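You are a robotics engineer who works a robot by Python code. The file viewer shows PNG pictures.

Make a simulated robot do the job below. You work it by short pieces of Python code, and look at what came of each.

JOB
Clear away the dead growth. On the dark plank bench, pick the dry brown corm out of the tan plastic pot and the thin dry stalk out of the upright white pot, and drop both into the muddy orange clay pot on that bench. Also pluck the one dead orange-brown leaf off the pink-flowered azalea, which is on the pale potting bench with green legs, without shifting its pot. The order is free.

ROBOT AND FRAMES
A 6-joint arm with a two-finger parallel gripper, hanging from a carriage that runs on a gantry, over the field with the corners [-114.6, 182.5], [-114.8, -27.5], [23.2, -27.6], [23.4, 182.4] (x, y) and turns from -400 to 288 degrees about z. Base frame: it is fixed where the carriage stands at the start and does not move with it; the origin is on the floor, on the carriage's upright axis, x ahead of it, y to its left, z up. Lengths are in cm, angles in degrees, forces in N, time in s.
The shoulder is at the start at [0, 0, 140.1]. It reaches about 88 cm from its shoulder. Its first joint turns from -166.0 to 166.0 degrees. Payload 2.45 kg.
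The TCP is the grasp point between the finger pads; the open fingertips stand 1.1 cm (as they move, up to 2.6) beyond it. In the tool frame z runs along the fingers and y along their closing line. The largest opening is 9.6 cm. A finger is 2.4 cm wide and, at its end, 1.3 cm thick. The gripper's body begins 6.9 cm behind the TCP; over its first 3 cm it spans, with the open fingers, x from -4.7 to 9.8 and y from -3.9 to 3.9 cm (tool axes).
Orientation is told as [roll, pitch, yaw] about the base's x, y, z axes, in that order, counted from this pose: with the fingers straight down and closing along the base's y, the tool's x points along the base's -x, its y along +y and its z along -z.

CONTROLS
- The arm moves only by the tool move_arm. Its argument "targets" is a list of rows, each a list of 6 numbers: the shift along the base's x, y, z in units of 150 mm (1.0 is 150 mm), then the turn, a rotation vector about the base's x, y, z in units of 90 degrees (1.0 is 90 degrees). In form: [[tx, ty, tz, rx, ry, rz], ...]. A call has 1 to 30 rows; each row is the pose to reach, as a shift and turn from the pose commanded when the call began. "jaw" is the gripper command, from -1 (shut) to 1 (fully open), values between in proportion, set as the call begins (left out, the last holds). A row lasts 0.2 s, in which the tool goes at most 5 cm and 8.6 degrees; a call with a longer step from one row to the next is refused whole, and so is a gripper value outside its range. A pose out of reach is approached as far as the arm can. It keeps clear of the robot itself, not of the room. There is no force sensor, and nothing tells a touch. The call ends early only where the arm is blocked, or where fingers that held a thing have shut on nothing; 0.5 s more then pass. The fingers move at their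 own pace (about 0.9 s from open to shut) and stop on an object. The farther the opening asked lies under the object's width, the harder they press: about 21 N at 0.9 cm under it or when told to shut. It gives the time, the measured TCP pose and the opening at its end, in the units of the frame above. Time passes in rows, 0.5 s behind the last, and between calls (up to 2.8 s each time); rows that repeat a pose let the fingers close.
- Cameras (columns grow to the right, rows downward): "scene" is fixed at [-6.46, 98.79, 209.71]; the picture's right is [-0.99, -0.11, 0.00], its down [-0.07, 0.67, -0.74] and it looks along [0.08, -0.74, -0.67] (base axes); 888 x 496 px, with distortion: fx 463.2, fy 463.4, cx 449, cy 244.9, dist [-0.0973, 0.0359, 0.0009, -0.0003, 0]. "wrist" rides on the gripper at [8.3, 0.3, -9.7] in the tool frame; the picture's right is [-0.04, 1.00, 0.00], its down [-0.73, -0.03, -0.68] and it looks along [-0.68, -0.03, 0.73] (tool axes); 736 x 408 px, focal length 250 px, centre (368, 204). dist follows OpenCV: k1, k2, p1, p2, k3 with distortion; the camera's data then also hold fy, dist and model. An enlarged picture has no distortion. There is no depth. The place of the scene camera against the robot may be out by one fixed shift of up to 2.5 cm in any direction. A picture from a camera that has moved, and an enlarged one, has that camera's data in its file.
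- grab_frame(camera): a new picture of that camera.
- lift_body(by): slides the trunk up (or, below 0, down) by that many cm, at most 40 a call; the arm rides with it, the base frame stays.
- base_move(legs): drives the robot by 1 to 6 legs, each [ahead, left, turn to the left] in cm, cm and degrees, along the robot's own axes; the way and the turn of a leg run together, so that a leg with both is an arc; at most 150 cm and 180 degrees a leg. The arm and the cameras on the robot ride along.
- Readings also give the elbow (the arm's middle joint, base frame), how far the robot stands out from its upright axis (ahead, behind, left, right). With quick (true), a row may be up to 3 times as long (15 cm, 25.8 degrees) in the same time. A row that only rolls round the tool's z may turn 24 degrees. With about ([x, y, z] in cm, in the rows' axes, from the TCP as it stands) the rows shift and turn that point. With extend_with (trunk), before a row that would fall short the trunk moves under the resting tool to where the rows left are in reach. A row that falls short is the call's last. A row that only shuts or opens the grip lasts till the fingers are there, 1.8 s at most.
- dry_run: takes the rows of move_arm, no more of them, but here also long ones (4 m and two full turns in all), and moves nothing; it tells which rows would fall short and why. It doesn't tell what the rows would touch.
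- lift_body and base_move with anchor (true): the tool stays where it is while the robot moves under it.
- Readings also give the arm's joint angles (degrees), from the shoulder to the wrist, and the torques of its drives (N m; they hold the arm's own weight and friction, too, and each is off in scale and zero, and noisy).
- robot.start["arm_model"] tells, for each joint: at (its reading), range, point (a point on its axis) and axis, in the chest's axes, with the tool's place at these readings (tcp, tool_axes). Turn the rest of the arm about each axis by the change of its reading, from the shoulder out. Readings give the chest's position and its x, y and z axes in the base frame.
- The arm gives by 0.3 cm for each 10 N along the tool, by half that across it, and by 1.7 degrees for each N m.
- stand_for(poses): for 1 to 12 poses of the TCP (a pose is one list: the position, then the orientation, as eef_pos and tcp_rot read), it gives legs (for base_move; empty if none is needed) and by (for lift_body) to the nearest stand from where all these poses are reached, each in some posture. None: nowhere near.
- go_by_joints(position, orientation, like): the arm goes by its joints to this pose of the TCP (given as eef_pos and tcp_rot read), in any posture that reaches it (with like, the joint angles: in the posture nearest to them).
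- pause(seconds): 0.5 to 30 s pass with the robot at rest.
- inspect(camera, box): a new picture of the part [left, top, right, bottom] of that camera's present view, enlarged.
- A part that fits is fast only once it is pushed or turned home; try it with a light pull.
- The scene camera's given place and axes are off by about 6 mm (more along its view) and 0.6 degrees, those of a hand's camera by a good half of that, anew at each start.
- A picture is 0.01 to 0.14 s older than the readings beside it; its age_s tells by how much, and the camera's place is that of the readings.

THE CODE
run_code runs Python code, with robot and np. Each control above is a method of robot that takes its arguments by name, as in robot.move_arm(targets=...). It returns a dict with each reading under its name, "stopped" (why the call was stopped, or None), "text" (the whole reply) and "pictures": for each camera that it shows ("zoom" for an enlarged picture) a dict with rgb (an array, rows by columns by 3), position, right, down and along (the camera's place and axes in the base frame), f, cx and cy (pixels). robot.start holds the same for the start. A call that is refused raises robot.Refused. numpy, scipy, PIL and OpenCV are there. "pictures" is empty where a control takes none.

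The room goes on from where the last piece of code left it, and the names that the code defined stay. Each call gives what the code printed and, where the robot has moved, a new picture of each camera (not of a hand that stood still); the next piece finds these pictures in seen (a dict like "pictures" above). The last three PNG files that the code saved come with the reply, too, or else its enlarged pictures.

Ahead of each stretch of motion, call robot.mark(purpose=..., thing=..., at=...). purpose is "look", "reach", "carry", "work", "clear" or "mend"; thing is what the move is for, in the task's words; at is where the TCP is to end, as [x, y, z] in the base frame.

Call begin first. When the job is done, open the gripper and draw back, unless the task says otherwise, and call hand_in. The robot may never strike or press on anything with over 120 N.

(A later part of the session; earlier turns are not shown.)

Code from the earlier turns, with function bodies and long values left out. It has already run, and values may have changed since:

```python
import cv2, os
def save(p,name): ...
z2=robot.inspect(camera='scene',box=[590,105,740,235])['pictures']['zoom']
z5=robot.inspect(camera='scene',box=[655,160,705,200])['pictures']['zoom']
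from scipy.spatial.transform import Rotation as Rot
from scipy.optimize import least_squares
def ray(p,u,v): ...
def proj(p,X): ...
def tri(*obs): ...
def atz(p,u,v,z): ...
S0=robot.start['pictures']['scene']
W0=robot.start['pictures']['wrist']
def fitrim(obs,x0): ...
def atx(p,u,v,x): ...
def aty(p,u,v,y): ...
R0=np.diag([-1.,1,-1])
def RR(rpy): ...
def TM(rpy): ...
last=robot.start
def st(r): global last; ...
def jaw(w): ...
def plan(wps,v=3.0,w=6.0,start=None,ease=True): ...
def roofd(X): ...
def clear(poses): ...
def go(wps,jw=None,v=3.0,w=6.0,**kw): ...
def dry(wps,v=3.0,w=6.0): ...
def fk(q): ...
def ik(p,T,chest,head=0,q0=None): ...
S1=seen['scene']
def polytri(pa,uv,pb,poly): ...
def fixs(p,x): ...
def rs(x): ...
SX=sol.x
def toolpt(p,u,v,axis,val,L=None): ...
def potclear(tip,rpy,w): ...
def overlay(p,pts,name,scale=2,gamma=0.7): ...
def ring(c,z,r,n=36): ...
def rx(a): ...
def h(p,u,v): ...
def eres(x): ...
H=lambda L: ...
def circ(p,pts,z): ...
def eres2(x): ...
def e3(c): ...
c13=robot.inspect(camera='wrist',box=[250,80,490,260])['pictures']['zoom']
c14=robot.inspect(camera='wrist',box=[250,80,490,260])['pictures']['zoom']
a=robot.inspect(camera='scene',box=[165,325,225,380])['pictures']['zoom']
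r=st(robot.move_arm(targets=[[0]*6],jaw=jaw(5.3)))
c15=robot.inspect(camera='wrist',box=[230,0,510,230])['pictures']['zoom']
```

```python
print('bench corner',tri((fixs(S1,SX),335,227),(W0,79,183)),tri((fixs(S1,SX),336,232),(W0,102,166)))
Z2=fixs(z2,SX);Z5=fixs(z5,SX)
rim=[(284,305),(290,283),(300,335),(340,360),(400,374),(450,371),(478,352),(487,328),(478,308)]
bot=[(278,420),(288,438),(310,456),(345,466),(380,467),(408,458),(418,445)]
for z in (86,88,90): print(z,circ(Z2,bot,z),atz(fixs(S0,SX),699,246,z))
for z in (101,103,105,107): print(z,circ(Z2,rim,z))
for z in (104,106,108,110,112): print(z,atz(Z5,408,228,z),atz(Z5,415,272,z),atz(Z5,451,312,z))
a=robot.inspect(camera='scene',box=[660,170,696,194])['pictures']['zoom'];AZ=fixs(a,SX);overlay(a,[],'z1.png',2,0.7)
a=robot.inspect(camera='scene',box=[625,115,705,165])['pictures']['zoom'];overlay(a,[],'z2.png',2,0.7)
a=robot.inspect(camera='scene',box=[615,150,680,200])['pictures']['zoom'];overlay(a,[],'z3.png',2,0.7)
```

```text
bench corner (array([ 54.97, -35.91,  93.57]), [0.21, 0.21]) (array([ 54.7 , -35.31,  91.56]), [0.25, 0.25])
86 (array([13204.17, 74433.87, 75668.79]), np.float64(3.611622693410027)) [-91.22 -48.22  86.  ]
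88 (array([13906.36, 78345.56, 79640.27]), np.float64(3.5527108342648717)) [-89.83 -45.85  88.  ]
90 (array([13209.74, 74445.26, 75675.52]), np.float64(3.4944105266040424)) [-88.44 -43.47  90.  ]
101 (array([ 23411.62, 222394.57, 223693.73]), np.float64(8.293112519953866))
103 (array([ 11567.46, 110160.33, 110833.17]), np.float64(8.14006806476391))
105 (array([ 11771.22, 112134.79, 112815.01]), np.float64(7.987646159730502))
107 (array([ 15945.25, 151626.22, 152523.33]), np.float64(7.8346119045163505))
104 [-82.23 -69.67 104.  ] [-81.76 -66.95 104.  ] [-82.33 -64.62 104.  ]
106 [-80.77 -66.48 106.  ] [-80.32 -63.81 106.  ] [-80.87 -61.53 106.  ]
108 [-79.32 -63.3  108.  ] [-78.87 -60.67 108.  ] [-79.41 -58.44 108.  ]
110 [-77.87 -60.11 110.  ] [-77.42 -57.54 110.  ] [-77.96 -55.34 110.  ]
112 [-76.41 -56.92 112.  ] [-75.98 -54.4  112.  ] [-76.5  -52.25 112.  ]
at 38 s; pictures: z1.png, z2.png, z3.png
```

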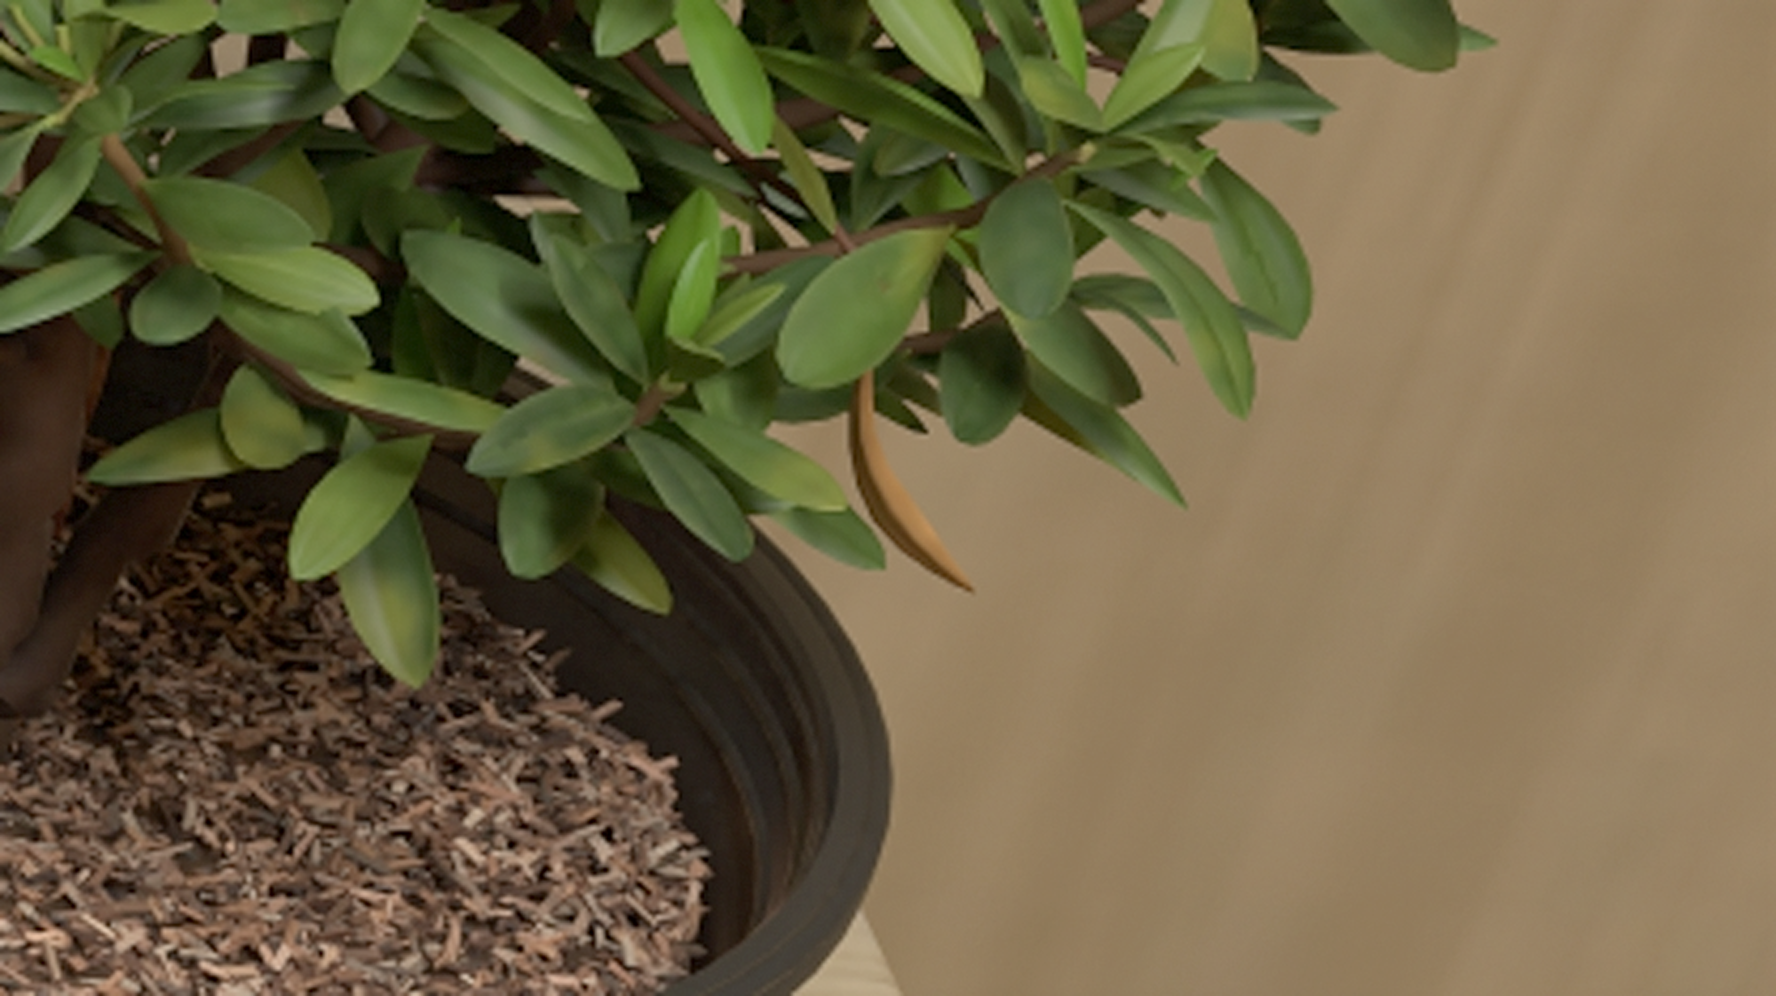

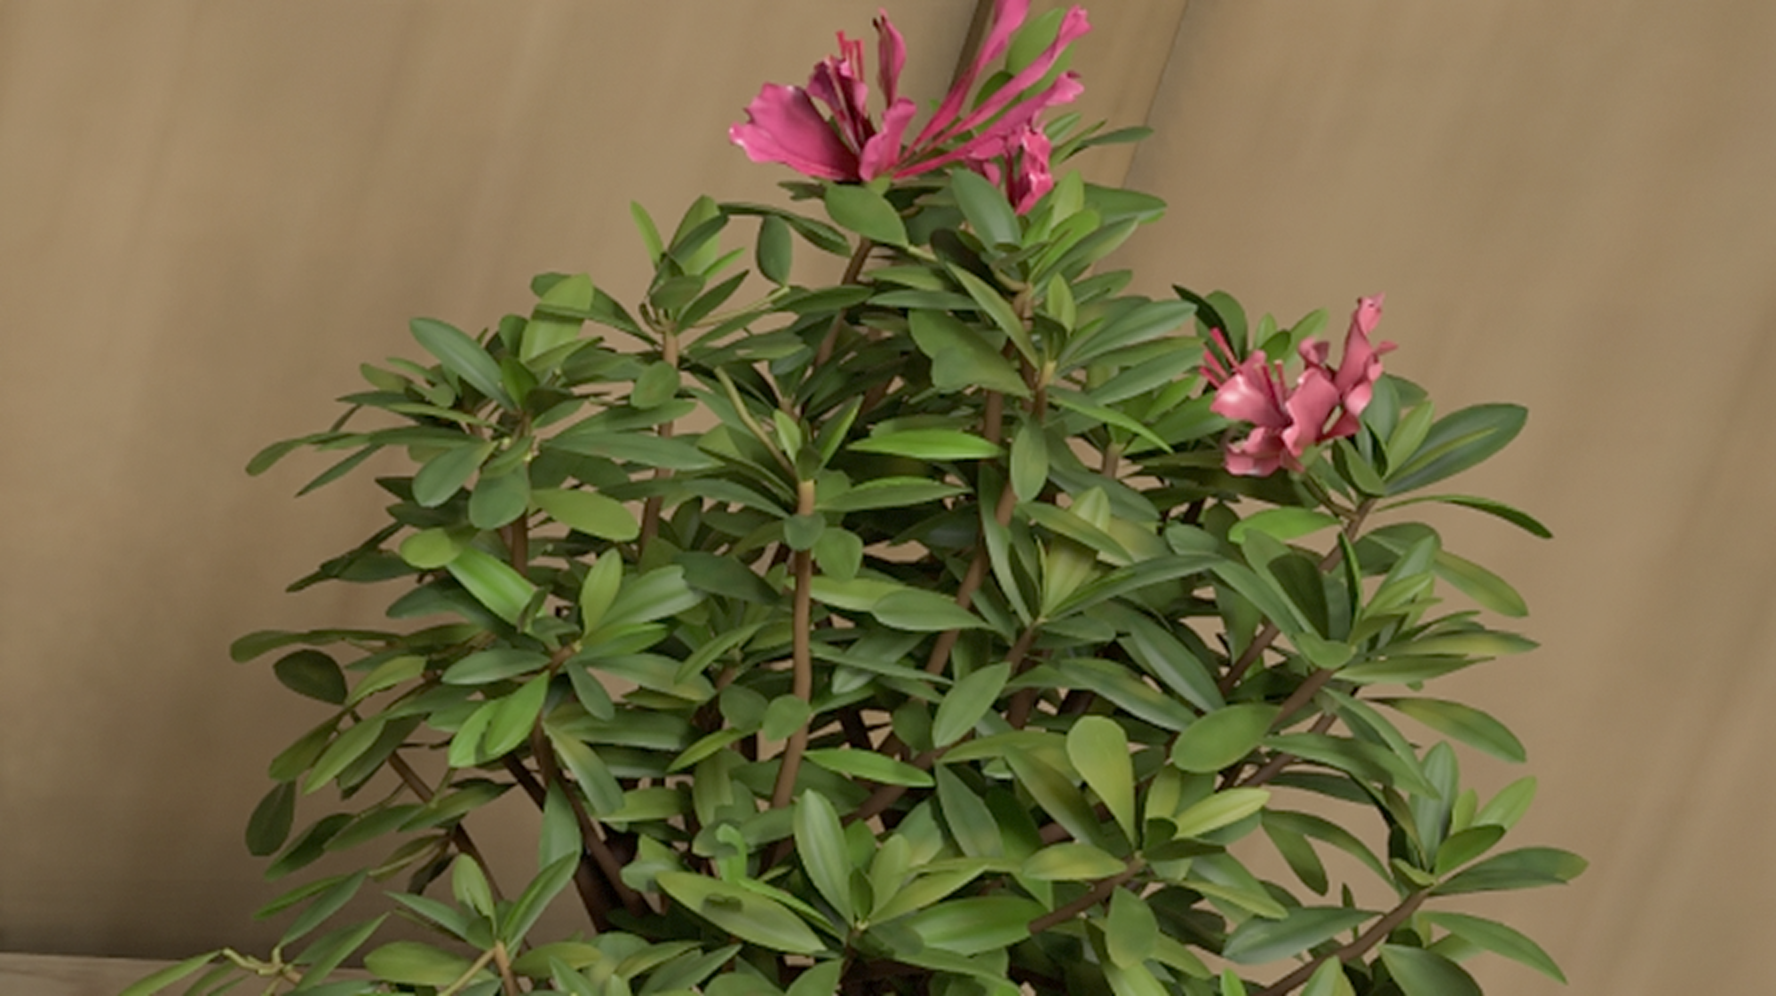

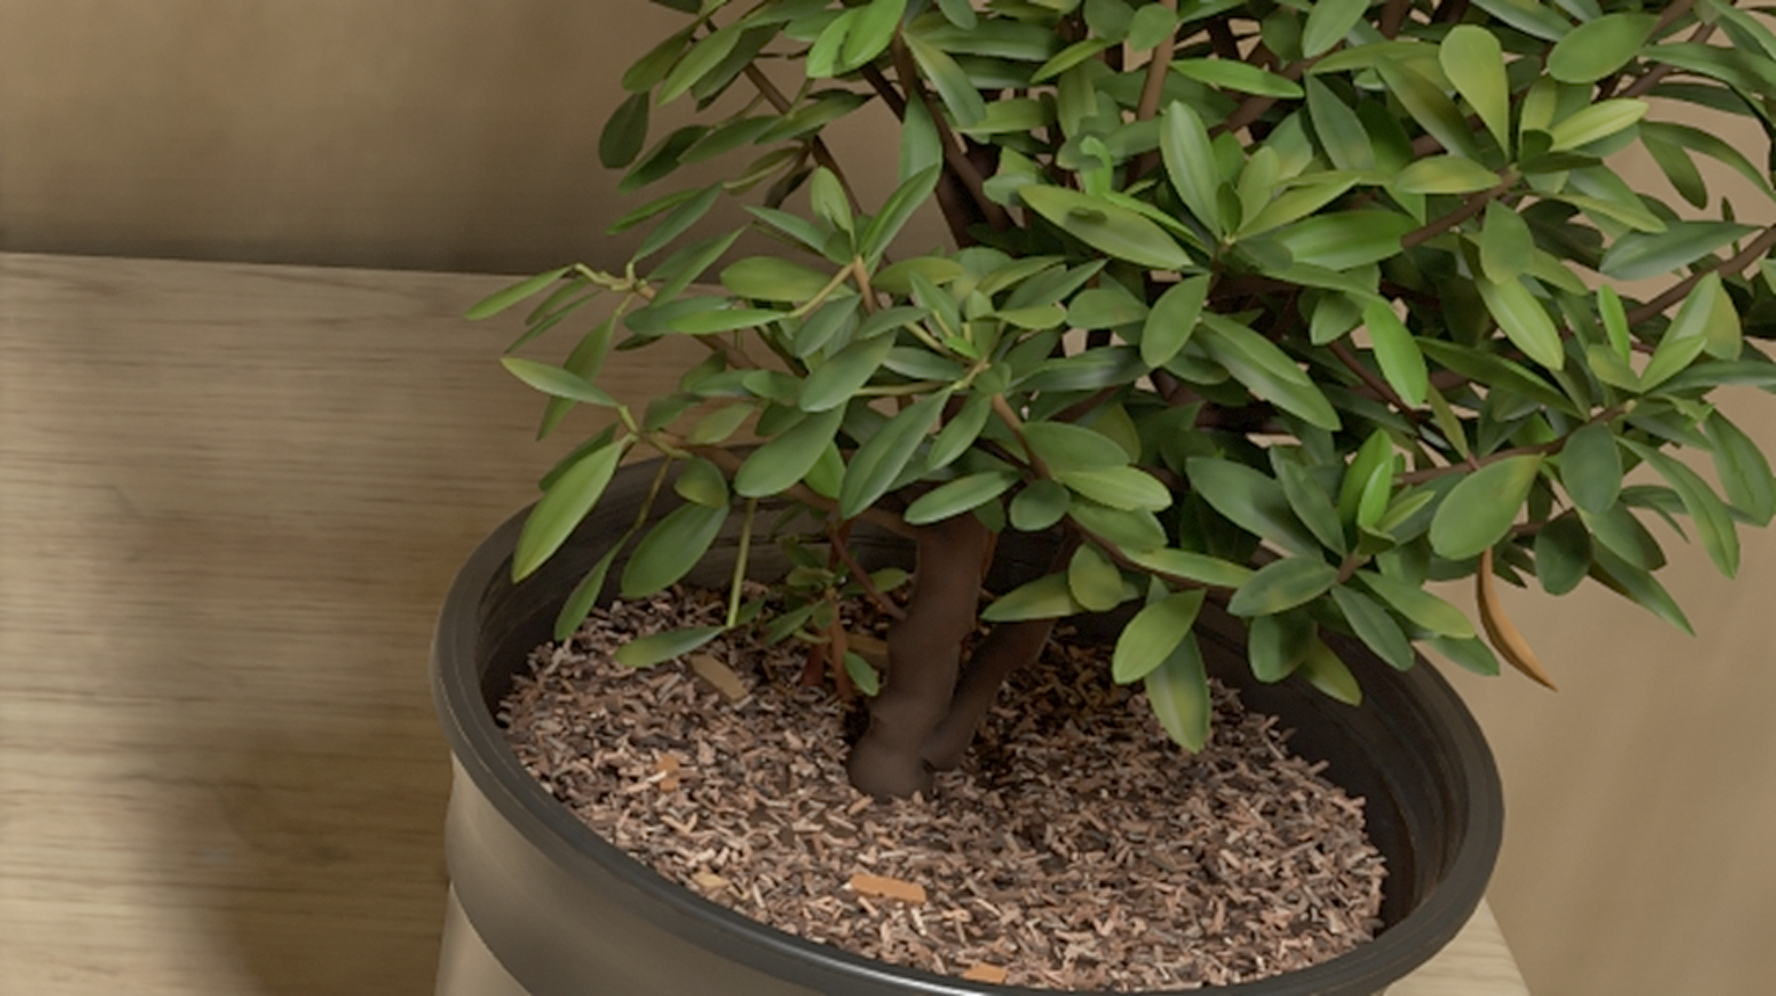

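```python
def circ(p,pts,z):
    X=np.array([atz(p,u,v,z)[:2] for u,v in pts]);s=least_squares(lambda q:np.hypot(*(X-q[:2]).T)-q[2],np.r_[X.mean(0)+[0,-2],8]);return s.x,round(float(np.abs(s.fun).max()),2)
for z in (84,86,88): print(z,circ(Z2,bot,z))
for z in (99,101,103,105): print(z,circ(Z2,rim,z))
SS=fixs(S0,SX)
print([atz(SS,*uv,0) for uv in [(631,360),(624,359),(380,339),(372,338)]],[atz(SS,*uv,86) for uv in [(699,246),(335,227),(370,151)]])
print('shelf',[aty(SS,*uv,-105) for uv in [(660,38),(622,82)]],[aty(SS,*uv,-88) for uv in [(674,58)]])
# candidate: level hand heading -110 deg
for ch,hd in (([-62,5,126],-100),([-62,15,126],-100)):
  for p in ([-72,-42,108],[-79,-59,108]):
    for pit in (-90,-70):
        q,e,pts=ik(p,TM([0,pit,-110]),np.array(ch,float),hd,[10,20,0,90,0,-30,0]);print(ch,p,pit,q.round(0),round(e,2),pts[3])
```

```text
84 (array([-72.58, -68.68,   8.01]), 0.27)
86 (array([-71.51, -66.02,   7.88]), 0.27)
88 (array([-70.44, -63.36,   7.75]), 0.27)
99 (array([-72.82, -69.71,  11.07]), 0.4)
101 (array([-71.6 , -66.67,  10.87]), 0.4)
103 (array([-70.38, -63.62,  10.67]), 0.39)
105 (array([-69.17, -60.58,  10.47]), 0.38)
[array([-86.33, -51.65,   0.  ]), array([-82.62, -51.96,   0.  ]), array([ 50.66, -51.81,   0.  ]), array([ 55.25, -51.98,   0.  ])] [array([-91.22, -48.22,  86.  ]), array([ 59.09, -44.53,  86.  ]), array([  59.12, -106.84,   86.  ])]
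shelf [array([ -70.91, -105.  ,  149.33]), array([ -59.54, -105.  ,  129.51])] [array([-72.83, -88.  , 147.13])]
[-62, 5, 126] [-72, -42, 108] -90 [ -5.  -4.   0. 136. -21. -44.  16.] 0.0 [-62.11   3.8   90.44]
[-62, 5, 126] [-72, -42, 108] -70 [ -4.   8.   0. 140. -13. -80.   7.] 0.0 [-62.91  -3.63  91.49]
[-62, 5, 126] [-79, -59, 108] -90 [  2.  22.   0. 101. -14. -34.  12.] 0.0 [-65.56 -11.3   94.57]
[-62, 5, 126] [-79, -59, 108] -70 [  3.  30.   0. 103.  -8. -64.   6.] 0.0 [-66.55 -15.48  97.26]
[-62, 15, 126] [-72, -42, 108] -90 [ -6.  11.   0. 118. -25. -41.  19.] 0.0 [-62.68   4.81  91.91]
[-62, 15, 126] [-72, -42, 108] -70 [ -6.  20.   0. 121. -15. -73.  10.] 0.0 [-63.21  -0.69  94.09]
[-62, 15, 126] [-79, -59, 108] -90 [  0.  37.   0.  74. -25. -24.  23.] 0.0 [-66.26  -9.05 100.12]
[-62, 15, 126] [-79, -59, 108] -70 [  0.  44.   0.  76. -12. -52.  11.] 0.0 [-66.88 -11.88 103.2 ]
at 38 s; pictures: none, as the robot has not moved
```

```python
wp=[([65.2,26.7,98.8],[0,-6,38]),([53,18,108],[0,-84,0])]
rows,poses=plan(wp,v=3.2,w=7.5);print(len(rows),clear(poses).min(1));d=robot.dry_run(targets=rows)['text'];print(d)
def leg(dx,dy,th):
    hd=last['robot x, y, heading'][2];a=np.radians(-hd-th/2);f=np.sinc(np.radians(th)/2/np.pi)
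    return [float((np.cos(a)*dx-np.sin(a)*dy)/f),float((np.sin(a)*dx+np.cos(a)*dy)/f),float(th)]
if 'every row' in d:
    robot.mark(purpose='clear',thing='orange clay pot',at=[53,18,108])
    r=st(robot.move_arm(targets=rows))
    if not r['stopped']:
        robot.mark(purpose='reach',thing='dead orange-brown leaf on the azalea',at=[-71,-40,108])
        l=leg(-22,-2,-35);print(l)
        r=st(robot.base_move(legs=[l]))
```

```text
17 [11.19 18.05]
would fall short: row 6, 7 (row 6: joint 5 at its end (1 is at the shoulder); short by 1.5 cm and 4.0 degrees; another posture of the arm reaches the last pose; with extend_with the robot looks for a place from which the rows are in reach)
at 38 s; pictures: scene, wrist
```

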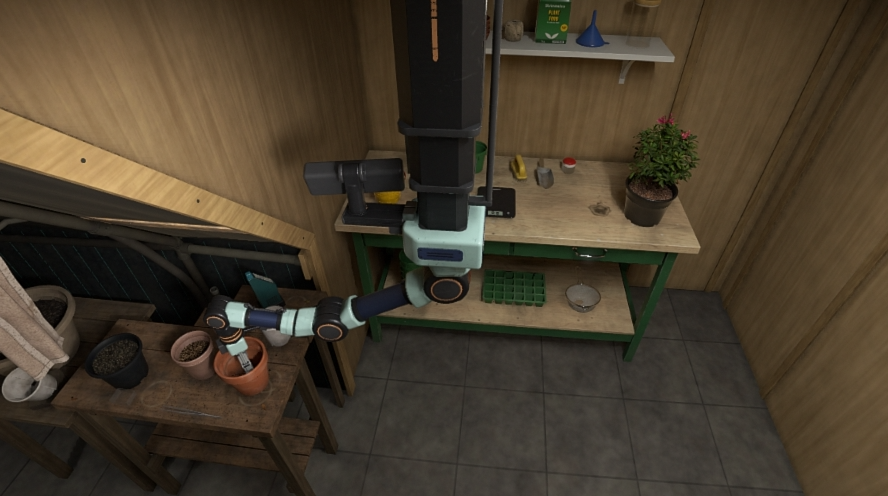

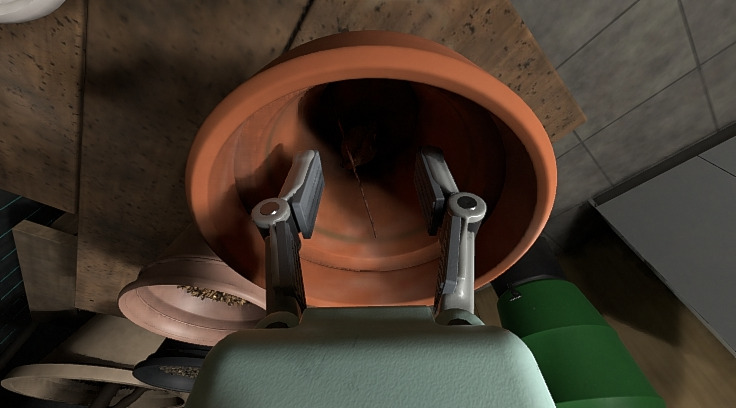

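```python
wp=[([65.6,26.7,98],[0,-10,36]),([62,23.5,101],[0,-45,20]),([54,18,108],[0,-84,0])]
rows,poses=plan(wp,v=3.2,w=7.5);print(len(rows),clear(poses).min(1),[round(float((p+T@[9.8,0,-9.7])[2]),1) for p,T in poses]);d=robot.dry_run(targets=rows)['text'];print(d)
if 'every row' in d:
    robot.mark(purpose='clear',thing='orange clay pot',at=[54,18,108])
    r=st(robot.move_arm(targets=rows))
    if not r['stopped']:
        robot.mark(purpose='reach',thing='dead orange-brown leaf on the azalea',at=[-71,-40,108])
        l=leg(-22,-2,-35);print(l)
        r=st(robot.base_move(legs=[l]))
```

```text
17 [13.41 20.9 ] [102.9, 104.5, 105.7, 105.8, 105.2, 104.3, 103.2, 102.0, 101.0, 100.4, 99.8, 99.4, 99.2, 99.1, 99.1, 99.2, 99.3]
every row is in reach
t 42.1 stopped None pos [54.16, 18.08, 108.13] rot [0.8, -83.6, -1.0] w 5.32 
 q [-0.2, 1.4, 0.0, 135.7, -0.3, -53.3, 0.3] tau [-1.23, 7.75, 0.74, 7.64, 0.09, 1.37, 0.36] base [4.25, 17.4, 0.0] chest [4.25, 17.7, 125.92] elbow [8.39, 17.76, 90.82]
[-20.70072192034709, -8.65693463459136, -35.0]
t 44.2 stopped None pos [23.25, -13.2, 108.13] rot [1.0, -83.7, -36.3] w 5.32 
 q [-0.1, 1.3, 0.0, 135.8, -0.2, -53.3, 0.2] tau [-1.94, 8.15, 0.9, 7.51, -0.04, 1.37, 0.45] base [-17.59, 15.16, -35.3] chest [-17.43, 15.78, 125.96] elbow [-13.87, 13.3, 90.9]
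at 44 s; pictures: scene, wrist
```

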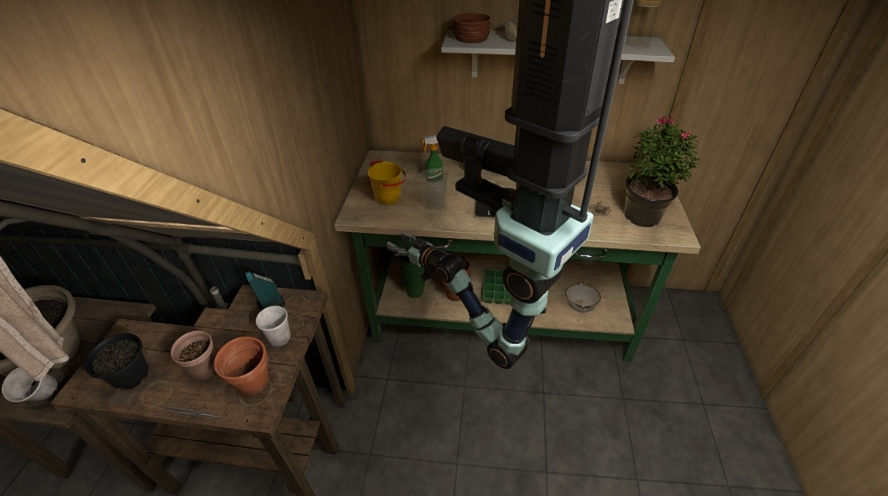

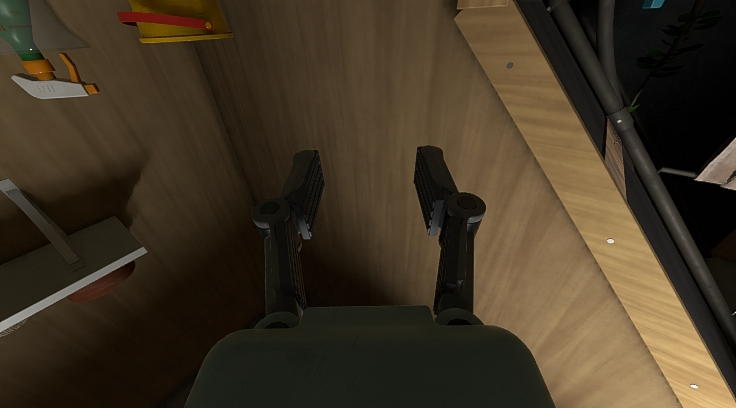

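```python
bx,by,hd=last['robot x, y, heading']
r=st(robot.base_move(legs=[leg(-52-bx,8-by,-113-hd)]))
```

```text
t 47.9 stopped None pos [-72.26, -36.43, 108.06] rot [0.8, -83.9, -114.9] w 5.32 
 q [-0.1, 1.3, 0.0, 135.8, -0.1, -53.3, 0.2] tau [-2.12, 7.94, 0.88, 7.56, 0.01, 1.4, 0.44] base [-52.09, 8.92, -114.2] chest [-51.98, 9.01, 126.05] elbow [-53.61, 4.78, 90.93]
at 48 s; pictures: scene, wrist
```

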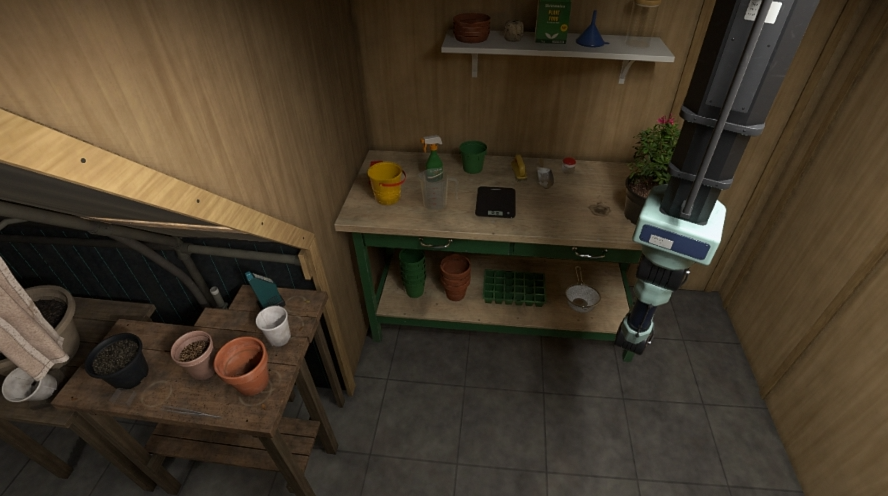

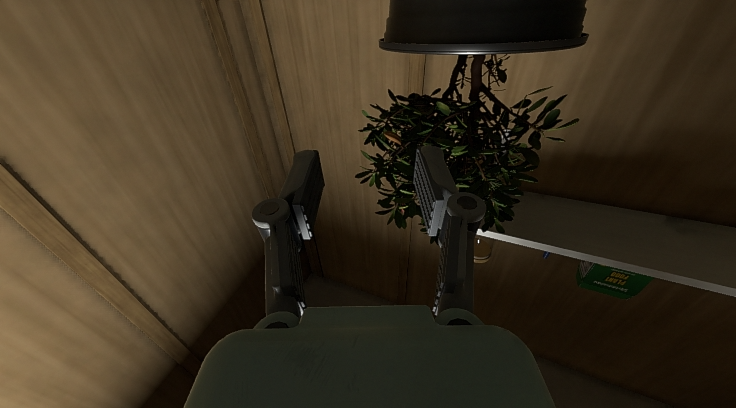

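```python
W5=seen['wrist']
l1=robot.inspect(camera='wrist',box=[350,105,440,170])['pictures']['zoom'];overlay(l1,[],'z1.png',2,0.5)
l1b=robot.inspect(camera='wrist',box=[340,30,600,240])['pictures']['zoom'];overlay(l1b,[],'z2.png',2,0.5)
print(tri((W5,394,139),(Z5,415,272)))
```

```text
(array([-76.36, -53.86, 112.27]), [0.57, 0.57])
at 48 s; pictures: z1.png, z2.png
```

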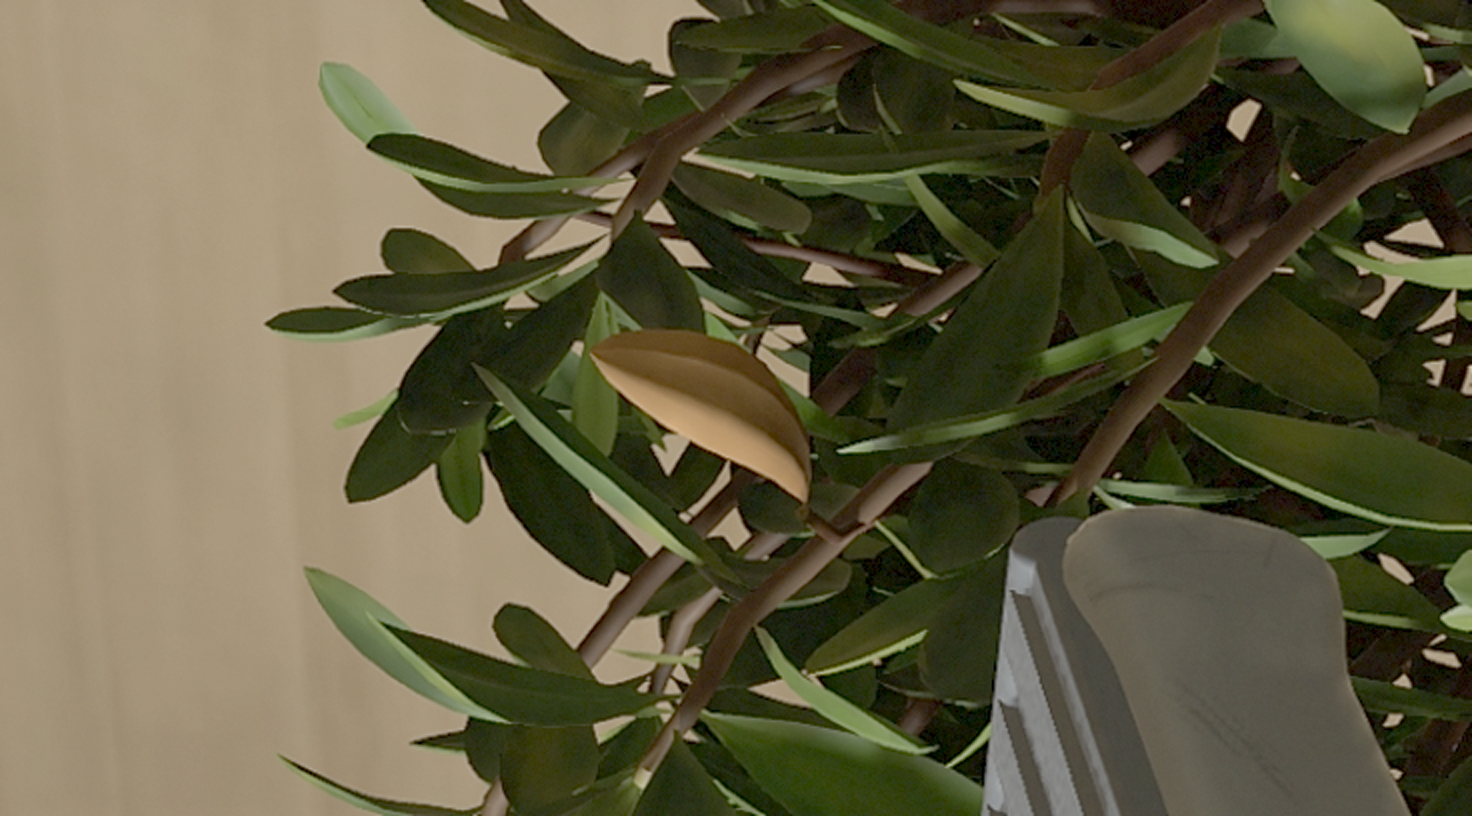

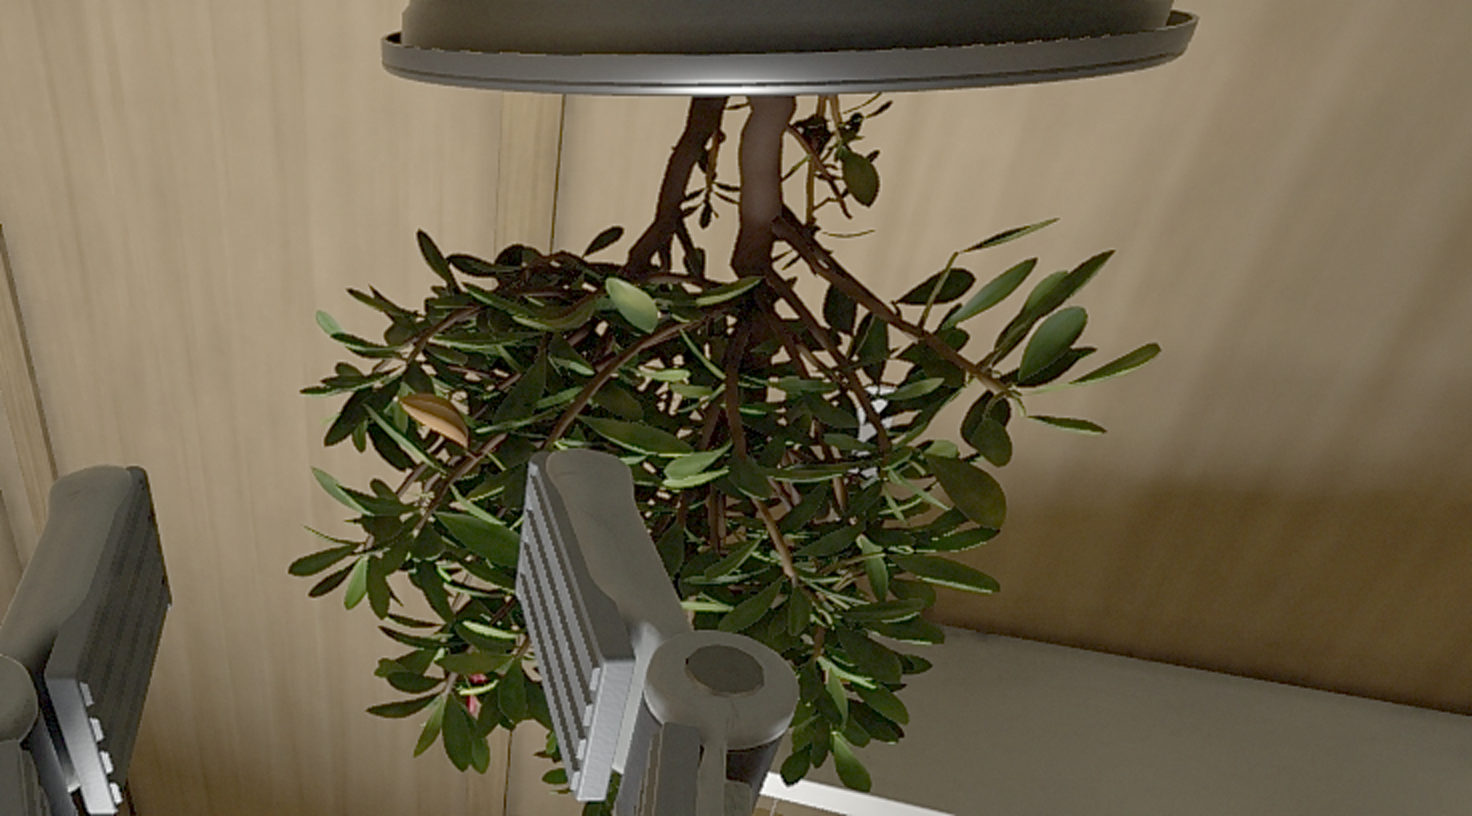

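```python
pairs=[((l1,590/2,352/2),(AZ,973/2,591/2)),((l1,838/2,538/2),(AZ,838/2,235/2)),((l1,640/2,775/2),(AZ,1088/2,152/2)),((l1,838/2,450/2),(AZ,848/2,508/2))]
for a_,b_ in pairs: print(tri(a_,b_))
def sh(p,d):
    q=dict(p);q['position']=np.array(p['position'])+d;return q
def ep(a_,b_,d):
    o1,d1=ray(*a_);o2,d2=ray(sh(b_[0],d),*b_[1:]);n=np.cross(d1,d2);return (o1-o2)@n/np.linalg.norm(n)
s=least_squares(lambda d:np.r_[[ep(a_,b_,d) for a_,b_ in pairs[:3]],0.05*d],np.zeros(3));DS=s.x;print(DS,s.fun)
AZ2=sh(AZ,DS)
for a_,b_ in pairs: print(tri(a_,(AZ2,*b_[1:])))
print('base',polytri(l1,(805/2,503/2),AZ2,H([(875,320),(866,375),(862,420)])))
print('base b',tri((l1,805/2,503/2),(AZ2,868/2,360/2)))
print('mid',tri((l1,720/2,392/2),(AZ2,885/2,510/2)))
print('rim',fitrim([(l1b,H([(384,70),(450,82),(600,92),(760,95),(950,88),(1100,72),(1180,54)])),(sh(Z2,DS),rim)],[-71,-66,102,10.7]))
```

```text
(array([-77.43, -53.02, 111.4 ]), [0.5, 0.5])
(array([-75.9 , -56.45, 114.37]), [0.66, 0.66])
(array([-77.61, -54.89, 116.67]), [0.53, 0.53])
(array([-75.49, -53.51, 112.28]), [0.23, 0.23])
[-1.46 -1.05  1.95] [ 0.05 -0.08  0.02 -0.07 -0.05  0.1 ]
(array([-78.98, -55.49, 112.52]), [0.03, 0.03])
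(array([-77.24, -58.73, 115.61]), [0.04, 0.04])
(array([-78.99, -57.03, 118.05]), [0.01, 0.01])
(array([-76.85, -55.83, 113.46]), [0.4, 0.4])
base ((array([-77.54, -57.9 , 114.92]), [0.12, 0.12]), array([437.5, 160. ]))
base b (array([-77.38, -57.35, 114.67]), [0.13, 0.13])
mid (array([-77.91, -56.32, 113.12]), [0.05, 0.05])
rim (array([-72.04, -66.29, 103.94,  10.94]), np.float64(1.2806678377284655))
at 48 s; pictures: none, as the robot has not moved
```

```python
def ori(z,y):
    z=np.array(z,float);z/=np.linalg.norm(z);y=np.array(y,float);y-=z*(y@z);y/=np.linalg.norm(y)
    return Rot.from_matrix(np.c_[np.cross(y,z),y,z]@R0).as_euler('xyz',degrees=True).tolist()
o1=ori([0.1,-0.98,0.15],[0.82,0,-0.57]);print(o1)
wp=[([-78.5,-44.5,111],o1)]
rows,poses=plan(wp,v=2.5,w=7);d=robot.dry_run(targets=rows)['text'];print(len(rows),d)
q=last['joint angles']
for p,T in poses:
    q,e,pts=ik(p,T,np.array(last['chest position']),last['robot x, y, heading'][2],q);print(q.round(0),round(e,2),pts[3])
if 'every row' in d:
    robot.mark(purpose='reach',thing='dead orange-brown leaf on the azalea',at=[-77.6,-53.5,112.4])
    r=st(robot.move_arm(targets=rows,jaw=jaw(2.4)))
```

```text
[-104.7877985150898, -53.85860569914633, 17.86071355148251]
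9 every row is in reach
[  2.   2.   0. 134.   5. -50.  -5.] 0.0 [-53.98   4.88  90.76]
[  4.   2.   0. 132.  12. -47. -14.] 0.0 [-54.42   4.45  90.85]
[  7.   4.   0. 129.  21. -44. -25.] 0.0 [-55.12   3.77  91.  ]
[ 10.   6.   0. 125.  32. -43. -38.] 0.0 [-56.1    2.84  91.25]
[ 12.   9.   0. 120.  44. -43. -52.] 0.0 [-57.33   1.72  91.64]
[ 14.  12.   0. 115.  54. -44. -64.] 0.0 [-58.72   0.52  92.16]
[ 16.  15.   0. 111.  62. -46. -75.] 0.0 [-60.13  -0.65  92.79]
[ 17.  18.   0. 107.  68. -49. -83.] 0.0 [-61.39  -1.66  93.44]
[ 18.  20.   0. 104.  72. -51. -89.] 0.0 [-62.33  -2.41  93.98]
t 50.2 stopped None pos [-78.51, -44.6, 110.98] rot [-104.5, -53.7, 17.4] w 2.45 
 q [18.0, 19.9, 0.0, 103.5, 71.7, -50.5, -88.5] tau [-1.57, 13.74, 0.77, 8.36, 0.98, 0.77, 0.41] base [-52.08, 8.91, -114.2] chest [-51.93, 8.99, 126.05] elbow [-62.35, -2.61, 94.07]
at 50 s; pictures: scene, wrist
```

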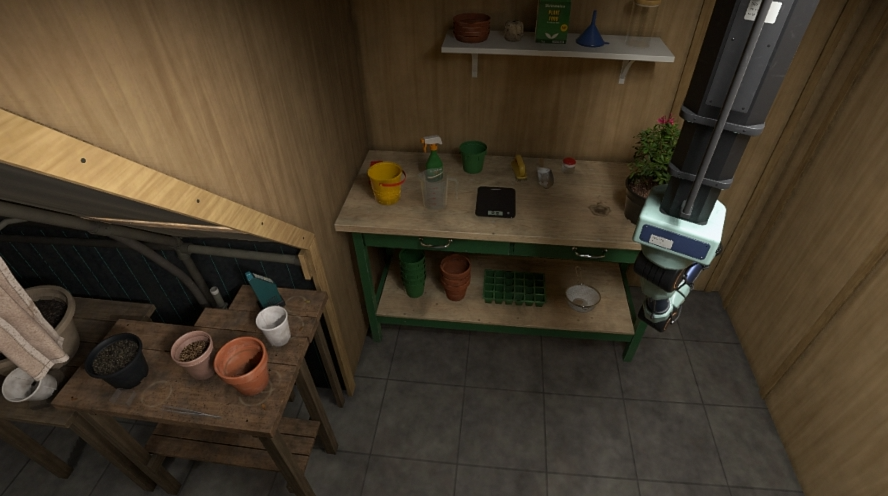

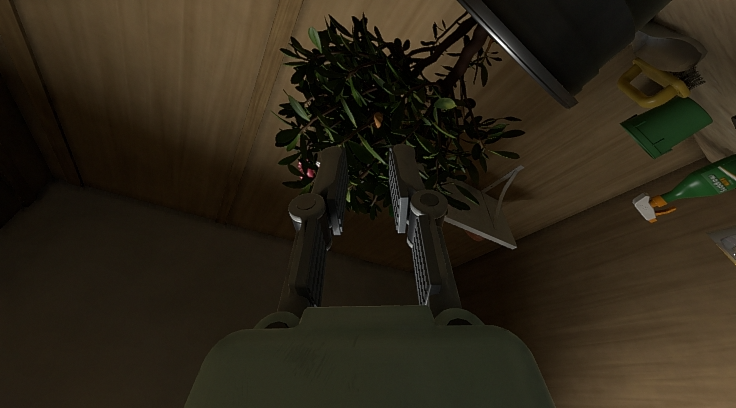

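```python
W6=seen['wrist'];L6=last
l2=robot.inspect(camera='wrist',box=[335,85,425,155])['pictures']['zoom'];overlay(l2,[],'z1.png',2,0.45)
l2b=robot.inspect(camera='wrist',box=[280,0,620,200])['pictures']['zoom'];overlay(l2b,[],'z2.png',2,0.45)
```

```text
at 50 s; pictures: z1.png, z2.png
```

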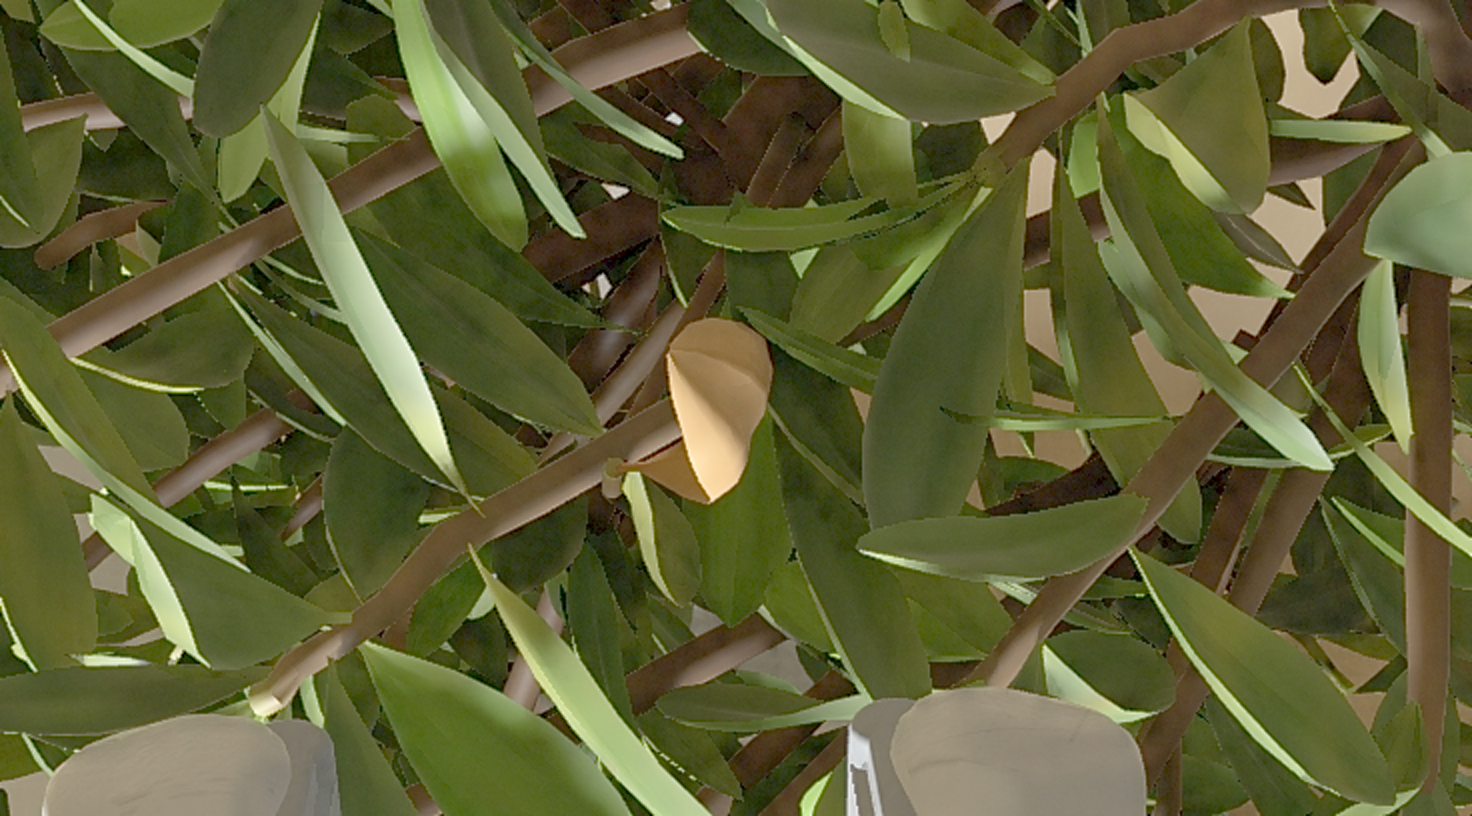

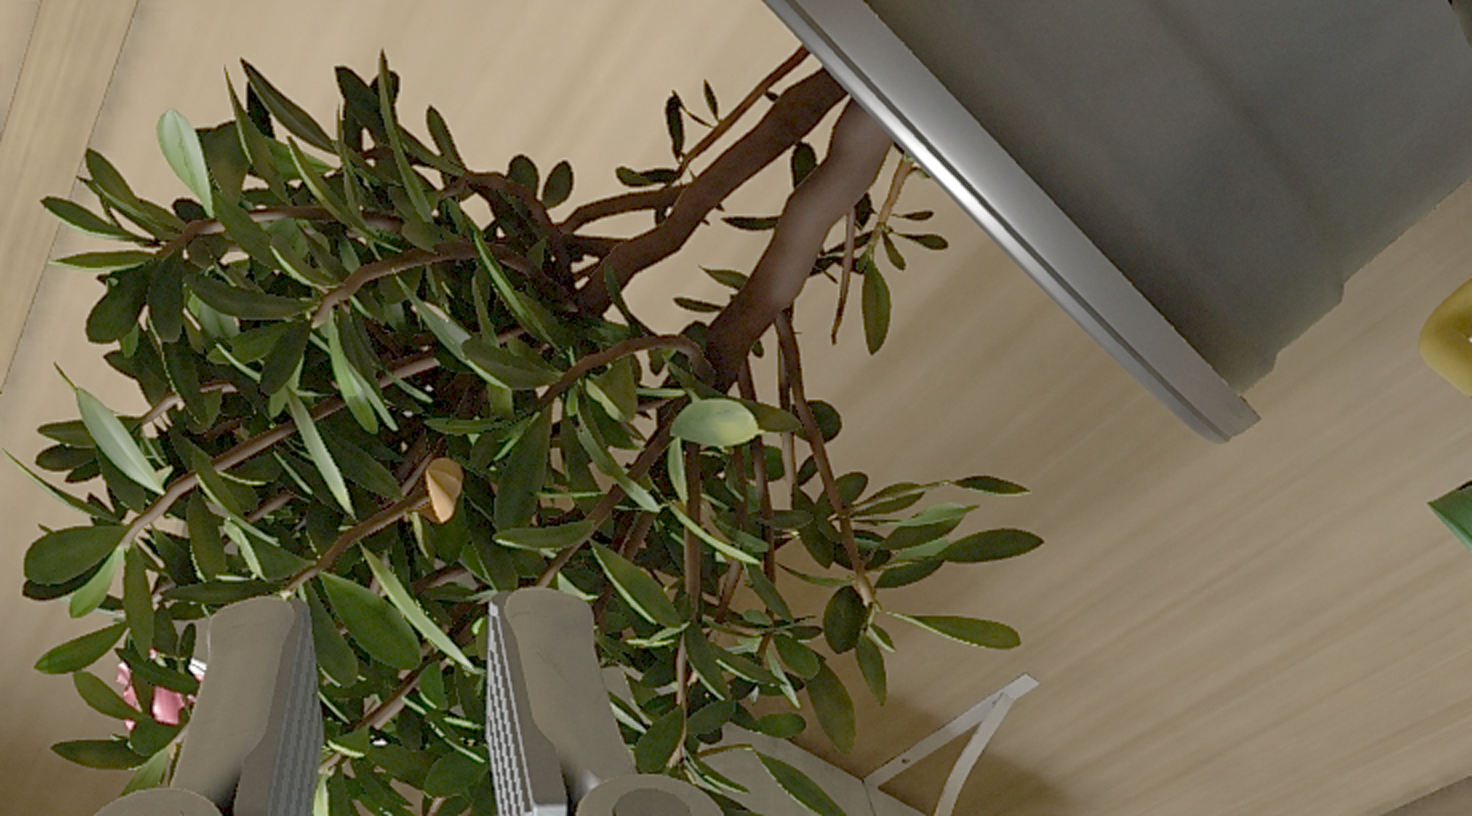

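```python
LP={}
for k,a_,b_ in [('tip',(590,352),(668,352)),('base',(803,512),(614,467)),('brtip',(640,775),(265,705)),('gR tip',(838,450),(858,545)),('gL tip',(472,363),(262,105)),('gL base',(745,588),(483,512)),('gU base',(757,627),(470,546)),('gR base',(1150,365),(1148,503))]:
    X,e=tri(h(l1,*a_),h(l2,*b_));LP[k]=X;print(k,X,e)
Lt,Lb=LP['tip'],LP['base']
o,d=ray(AZ,973/2,591/2);DS=(Lt-o)-d*((Lt-o)@d);AZ3=sh(AZ,DS);print(DS)
print('rim',fitrim([(l1b,H([(384,70),(450,82),(600,92),(760,95),(950,88),(1100,72),(1180,54)])),(l2b,H([(765,3),(850,95),(950,200),(1050,300),(1150,393),(1200,437)]))],[-71,-66,103,10.7]))
# blade edges and midrib
e1=[(590,352),(615,388),(660,420),(720,455),(770,478),(805,503)];e1b=[(668,352),(673,400),(688,455),(710,502),(670,490),(625,467)]
e2=[(590,352),(615,334),(670,328),(730,340),(775,378),(803,425),(811,470),(805,503)];e2b=[(668,352),(685,326),(712,318),(745,324),(768,342),(773,375),(765,410)]
mid=[(590,352),(640,368),(700,392),(760,425),(795,458),(806,500)]
for uv in mid[1:-1]:
    X=polytri(l1,(uv[0]/2,uv[1]/2),AZ3,H([(973,591),(925,565),(885,530),(860,490),(850,440),(858,385)]));print('mid',X)
from scipy.spatial import cKDTree
def dens(P,n=30):
    P=np.array(P,float);return np.vstack([np.linspace(P[i],P[i+1],n) for i in range(len(P)-1)])
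ax=(Lt-Lb);Ln=np.linalg.norm(ax);ax/=Ln;print('axis',ax,Ln)
n0=np.array([0.82,0,-0.57]);n0-=ax*(n0@ax);n0/=np.linalg.norm(n0);w0=np.cross(ax,n0)
# carve with three silhouettes
def mask(p,poly):
    m=np.zeros((p['rgb'].shape[0]*2,p['rgb'].shape[1]*2),'uint8');cv2.fillPoly(m,[np.array(poly,np.int32)],1);return cv2.dilate(m,np.ones((7,7),'uint8'))
ms=[(l1,mask(l1,e1+e2[::-1])),(l2,mask(l2,[(668,352),(685,326),(712,318),(745,324),(768,342),(773,375),(765,410),(745,470),(710,502),(670,490),(620,467),(682,440)])),(AZ3,mask(AZ3,[(973,591),(925,565),(885,530),(860,490),(850,440),(858,375),(872,375),(878,440),(900,485),(935,535)]))]
g=np.stack(np.meshgrid(np.arange(0,Ln,0.05),np.arange(-1.5,1.5,0.05),np.arange(-1.5,1.5,0.05),indexing='ij'),-1).reshape(-1,3)
X=Lb+g@np.array([ax,n0,w0]);ok=np.ones(len(X),bool)
for p,m in ms:
    uv=(proj(p,X)*2).astype(int);ok&=m[np.clip(uv[:,1],0,m.shape[0]-1),np.clip(uv[:,0],0,m.shape[1]-1)]>0
LV=X[ok];gg=g[ok]
for t in np.arange(0.2,Ln,0.4):
    s_=np.abs(gg[:,0]-t)<0.06
    if s_.any(): print(round(t,1),gg[s_,1:].min(0),gg[s_,1:].max(0),LV[s_].mean(0))
print(n0,w0)
```

```text
tip [-77.62 -52.16 111.14] [0.02, 0.02]
base [-76.43 -54.76 113.55] [0.02, 0.02]
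brtip [-77.82 -54.   116.29] [0.02, 0.02]
gR tip [-75.5  -52.79 112.01] [0.02, 0.02]
gL tip [-79.89 -54.7  112.43] [0.02, 0.02]
gL base [-77.02 -54.82 114.45] [0.03, 0.03]
gU base [-76.91 -54.93 114.87] [0.06, 0.06]
gR base [-73.14 -54.4  111.52] [0.03, 0.03]
[-0.82  0.69 -0.46]
rim (array([-70.85, -63.22, 103.71,  10.35]), np.float64(0.6787391451712725))
mid ((array([-77.2 , -52.29, 111.3 ]), [0.0, 0.0]), array([469.82, 286.47]))
mid ((array([-76.72, -52.51, 111.54]), [0.0, 0.0]), array([450.64, 272.12]))
mid ((array([-76.27, -52.86, 111.93]), [0.0, 0.0]), array([433.39, 250.42]))
mid ((array([-76.06, -53.26, 112.37]), [0.0, 0.0]), array([426.27, 226.36]))
axis [-0.32  0.7  -0.64] 3.736213838363678
0.6 [0.35 0.2 ] [0.45 0.7 ] [-76.48 -54.68 112.65]
1.0 [ 0.35 -0.45] [0.65 0.8 ] [-76.39 -54.18 112.59]
1.4 [ 0.4 -0.5] [0.8 0.7] [-76.4  -53.87 112.32]
1.8 [ 0.4  -0.55] [0.85 0.65] [-76.51 -53.59 112.05]
2.2 [ 0.35 -0.6 ] [0.85 0.55] [-76.65 -53.28 111.83]
2.6 [ 0.25 -0.7 ] [0.75 0.45] [-76.82 -52.95 111.66]
3.0 [ 0.15 -0.7 ] [0.65 0.4 ] [-77.01 -52.61 111.51]
3.4 [ 0.05 -0.75] [0.45 0.25] [-77.24 -52.28 111.36]
[ 0.86 -0.07 -0.51] [-0.4  -0.71 -0.57]
at 50 s; pictures: none, as the robot has not moved
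```

```python
o2=ori([0.27,-0.9,0.34],[0.81,0.02,-0.59]);T=TM(o2)
M=np.array([-76.6,-53.4,111.95])
tipP=M+T@[0.5,-0.22,0.3];Gl=tipP-T[:,2]*2.58;print(o2,Gl)
for k in LP: print(k,(LP[k]-tipP)@T)
V=(LV-tipP)@T;V=V[V[:,2]<0];print(V.min(0),V.max(0))
pre=Gl-T[:,2]*3.2
wp=[(pre,o2),(Gl,o2)]
rows,poses=plan(wp,v=1.1,w=4);d=robot.dry_run(targets=rows)['text'];print(len(rows),d)
if 'every row' in d:
    robot.mark(purpose='reach',thing='dead orange-brown leaf on the azalea',at=Gl.tolist())
    r=go([(Gl-T[:,2]*4.2,o2),(Gl-T[:,2]*2.3,o2)],jw=2.0,v=1.3,w=5)
    l3=robot.inspect(camera='wrist',box=[300,95,440,215])['pictures']['zoom'];overlay(l3,list(LP.values())+[M],'z1.png',2,0.45)
```

```text
[-120.02771525017914, -47.16096897763956, 39.667683156883925] [-77.66 -51.57 110.94]
tip [ 0.09 -0.11 -1.97]
base [-1.17 -0.61  1.52]
brtip [-2.78 -3.33  1.38]
gR tip [-1.39  1.08 -0.53]
gL tip [ 1.44 -2.75  0.15]
gL base [-1.49 -1.62  1.71]
gU base [-1.82 -1.78  1.99]
gR base [-1.56  3.24  1.39]
[-1.14 -0.12 -2.04] [ 0.22  0.54 -0.  ]
9 every row is in reach
t 52.2 stopped None pos [-78.19, -49.58, 110.18] rot [-120.6, -47.5, 40.0] w 2.04 
 q [15.9, 28.8, 0.0, 79.0, 102.2, -53.3, -120.6] tau [-1.57, 16.35, 0.85, 8.59, 1.23, 0.08, 0.4] base [-52.08, 8.91, -114.2] chest [-51.94, 8.99, 126.05] elbow [-64.81, -6.69, 96.94]
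at 52 s; pictures: scene, wrist, z1.png
```

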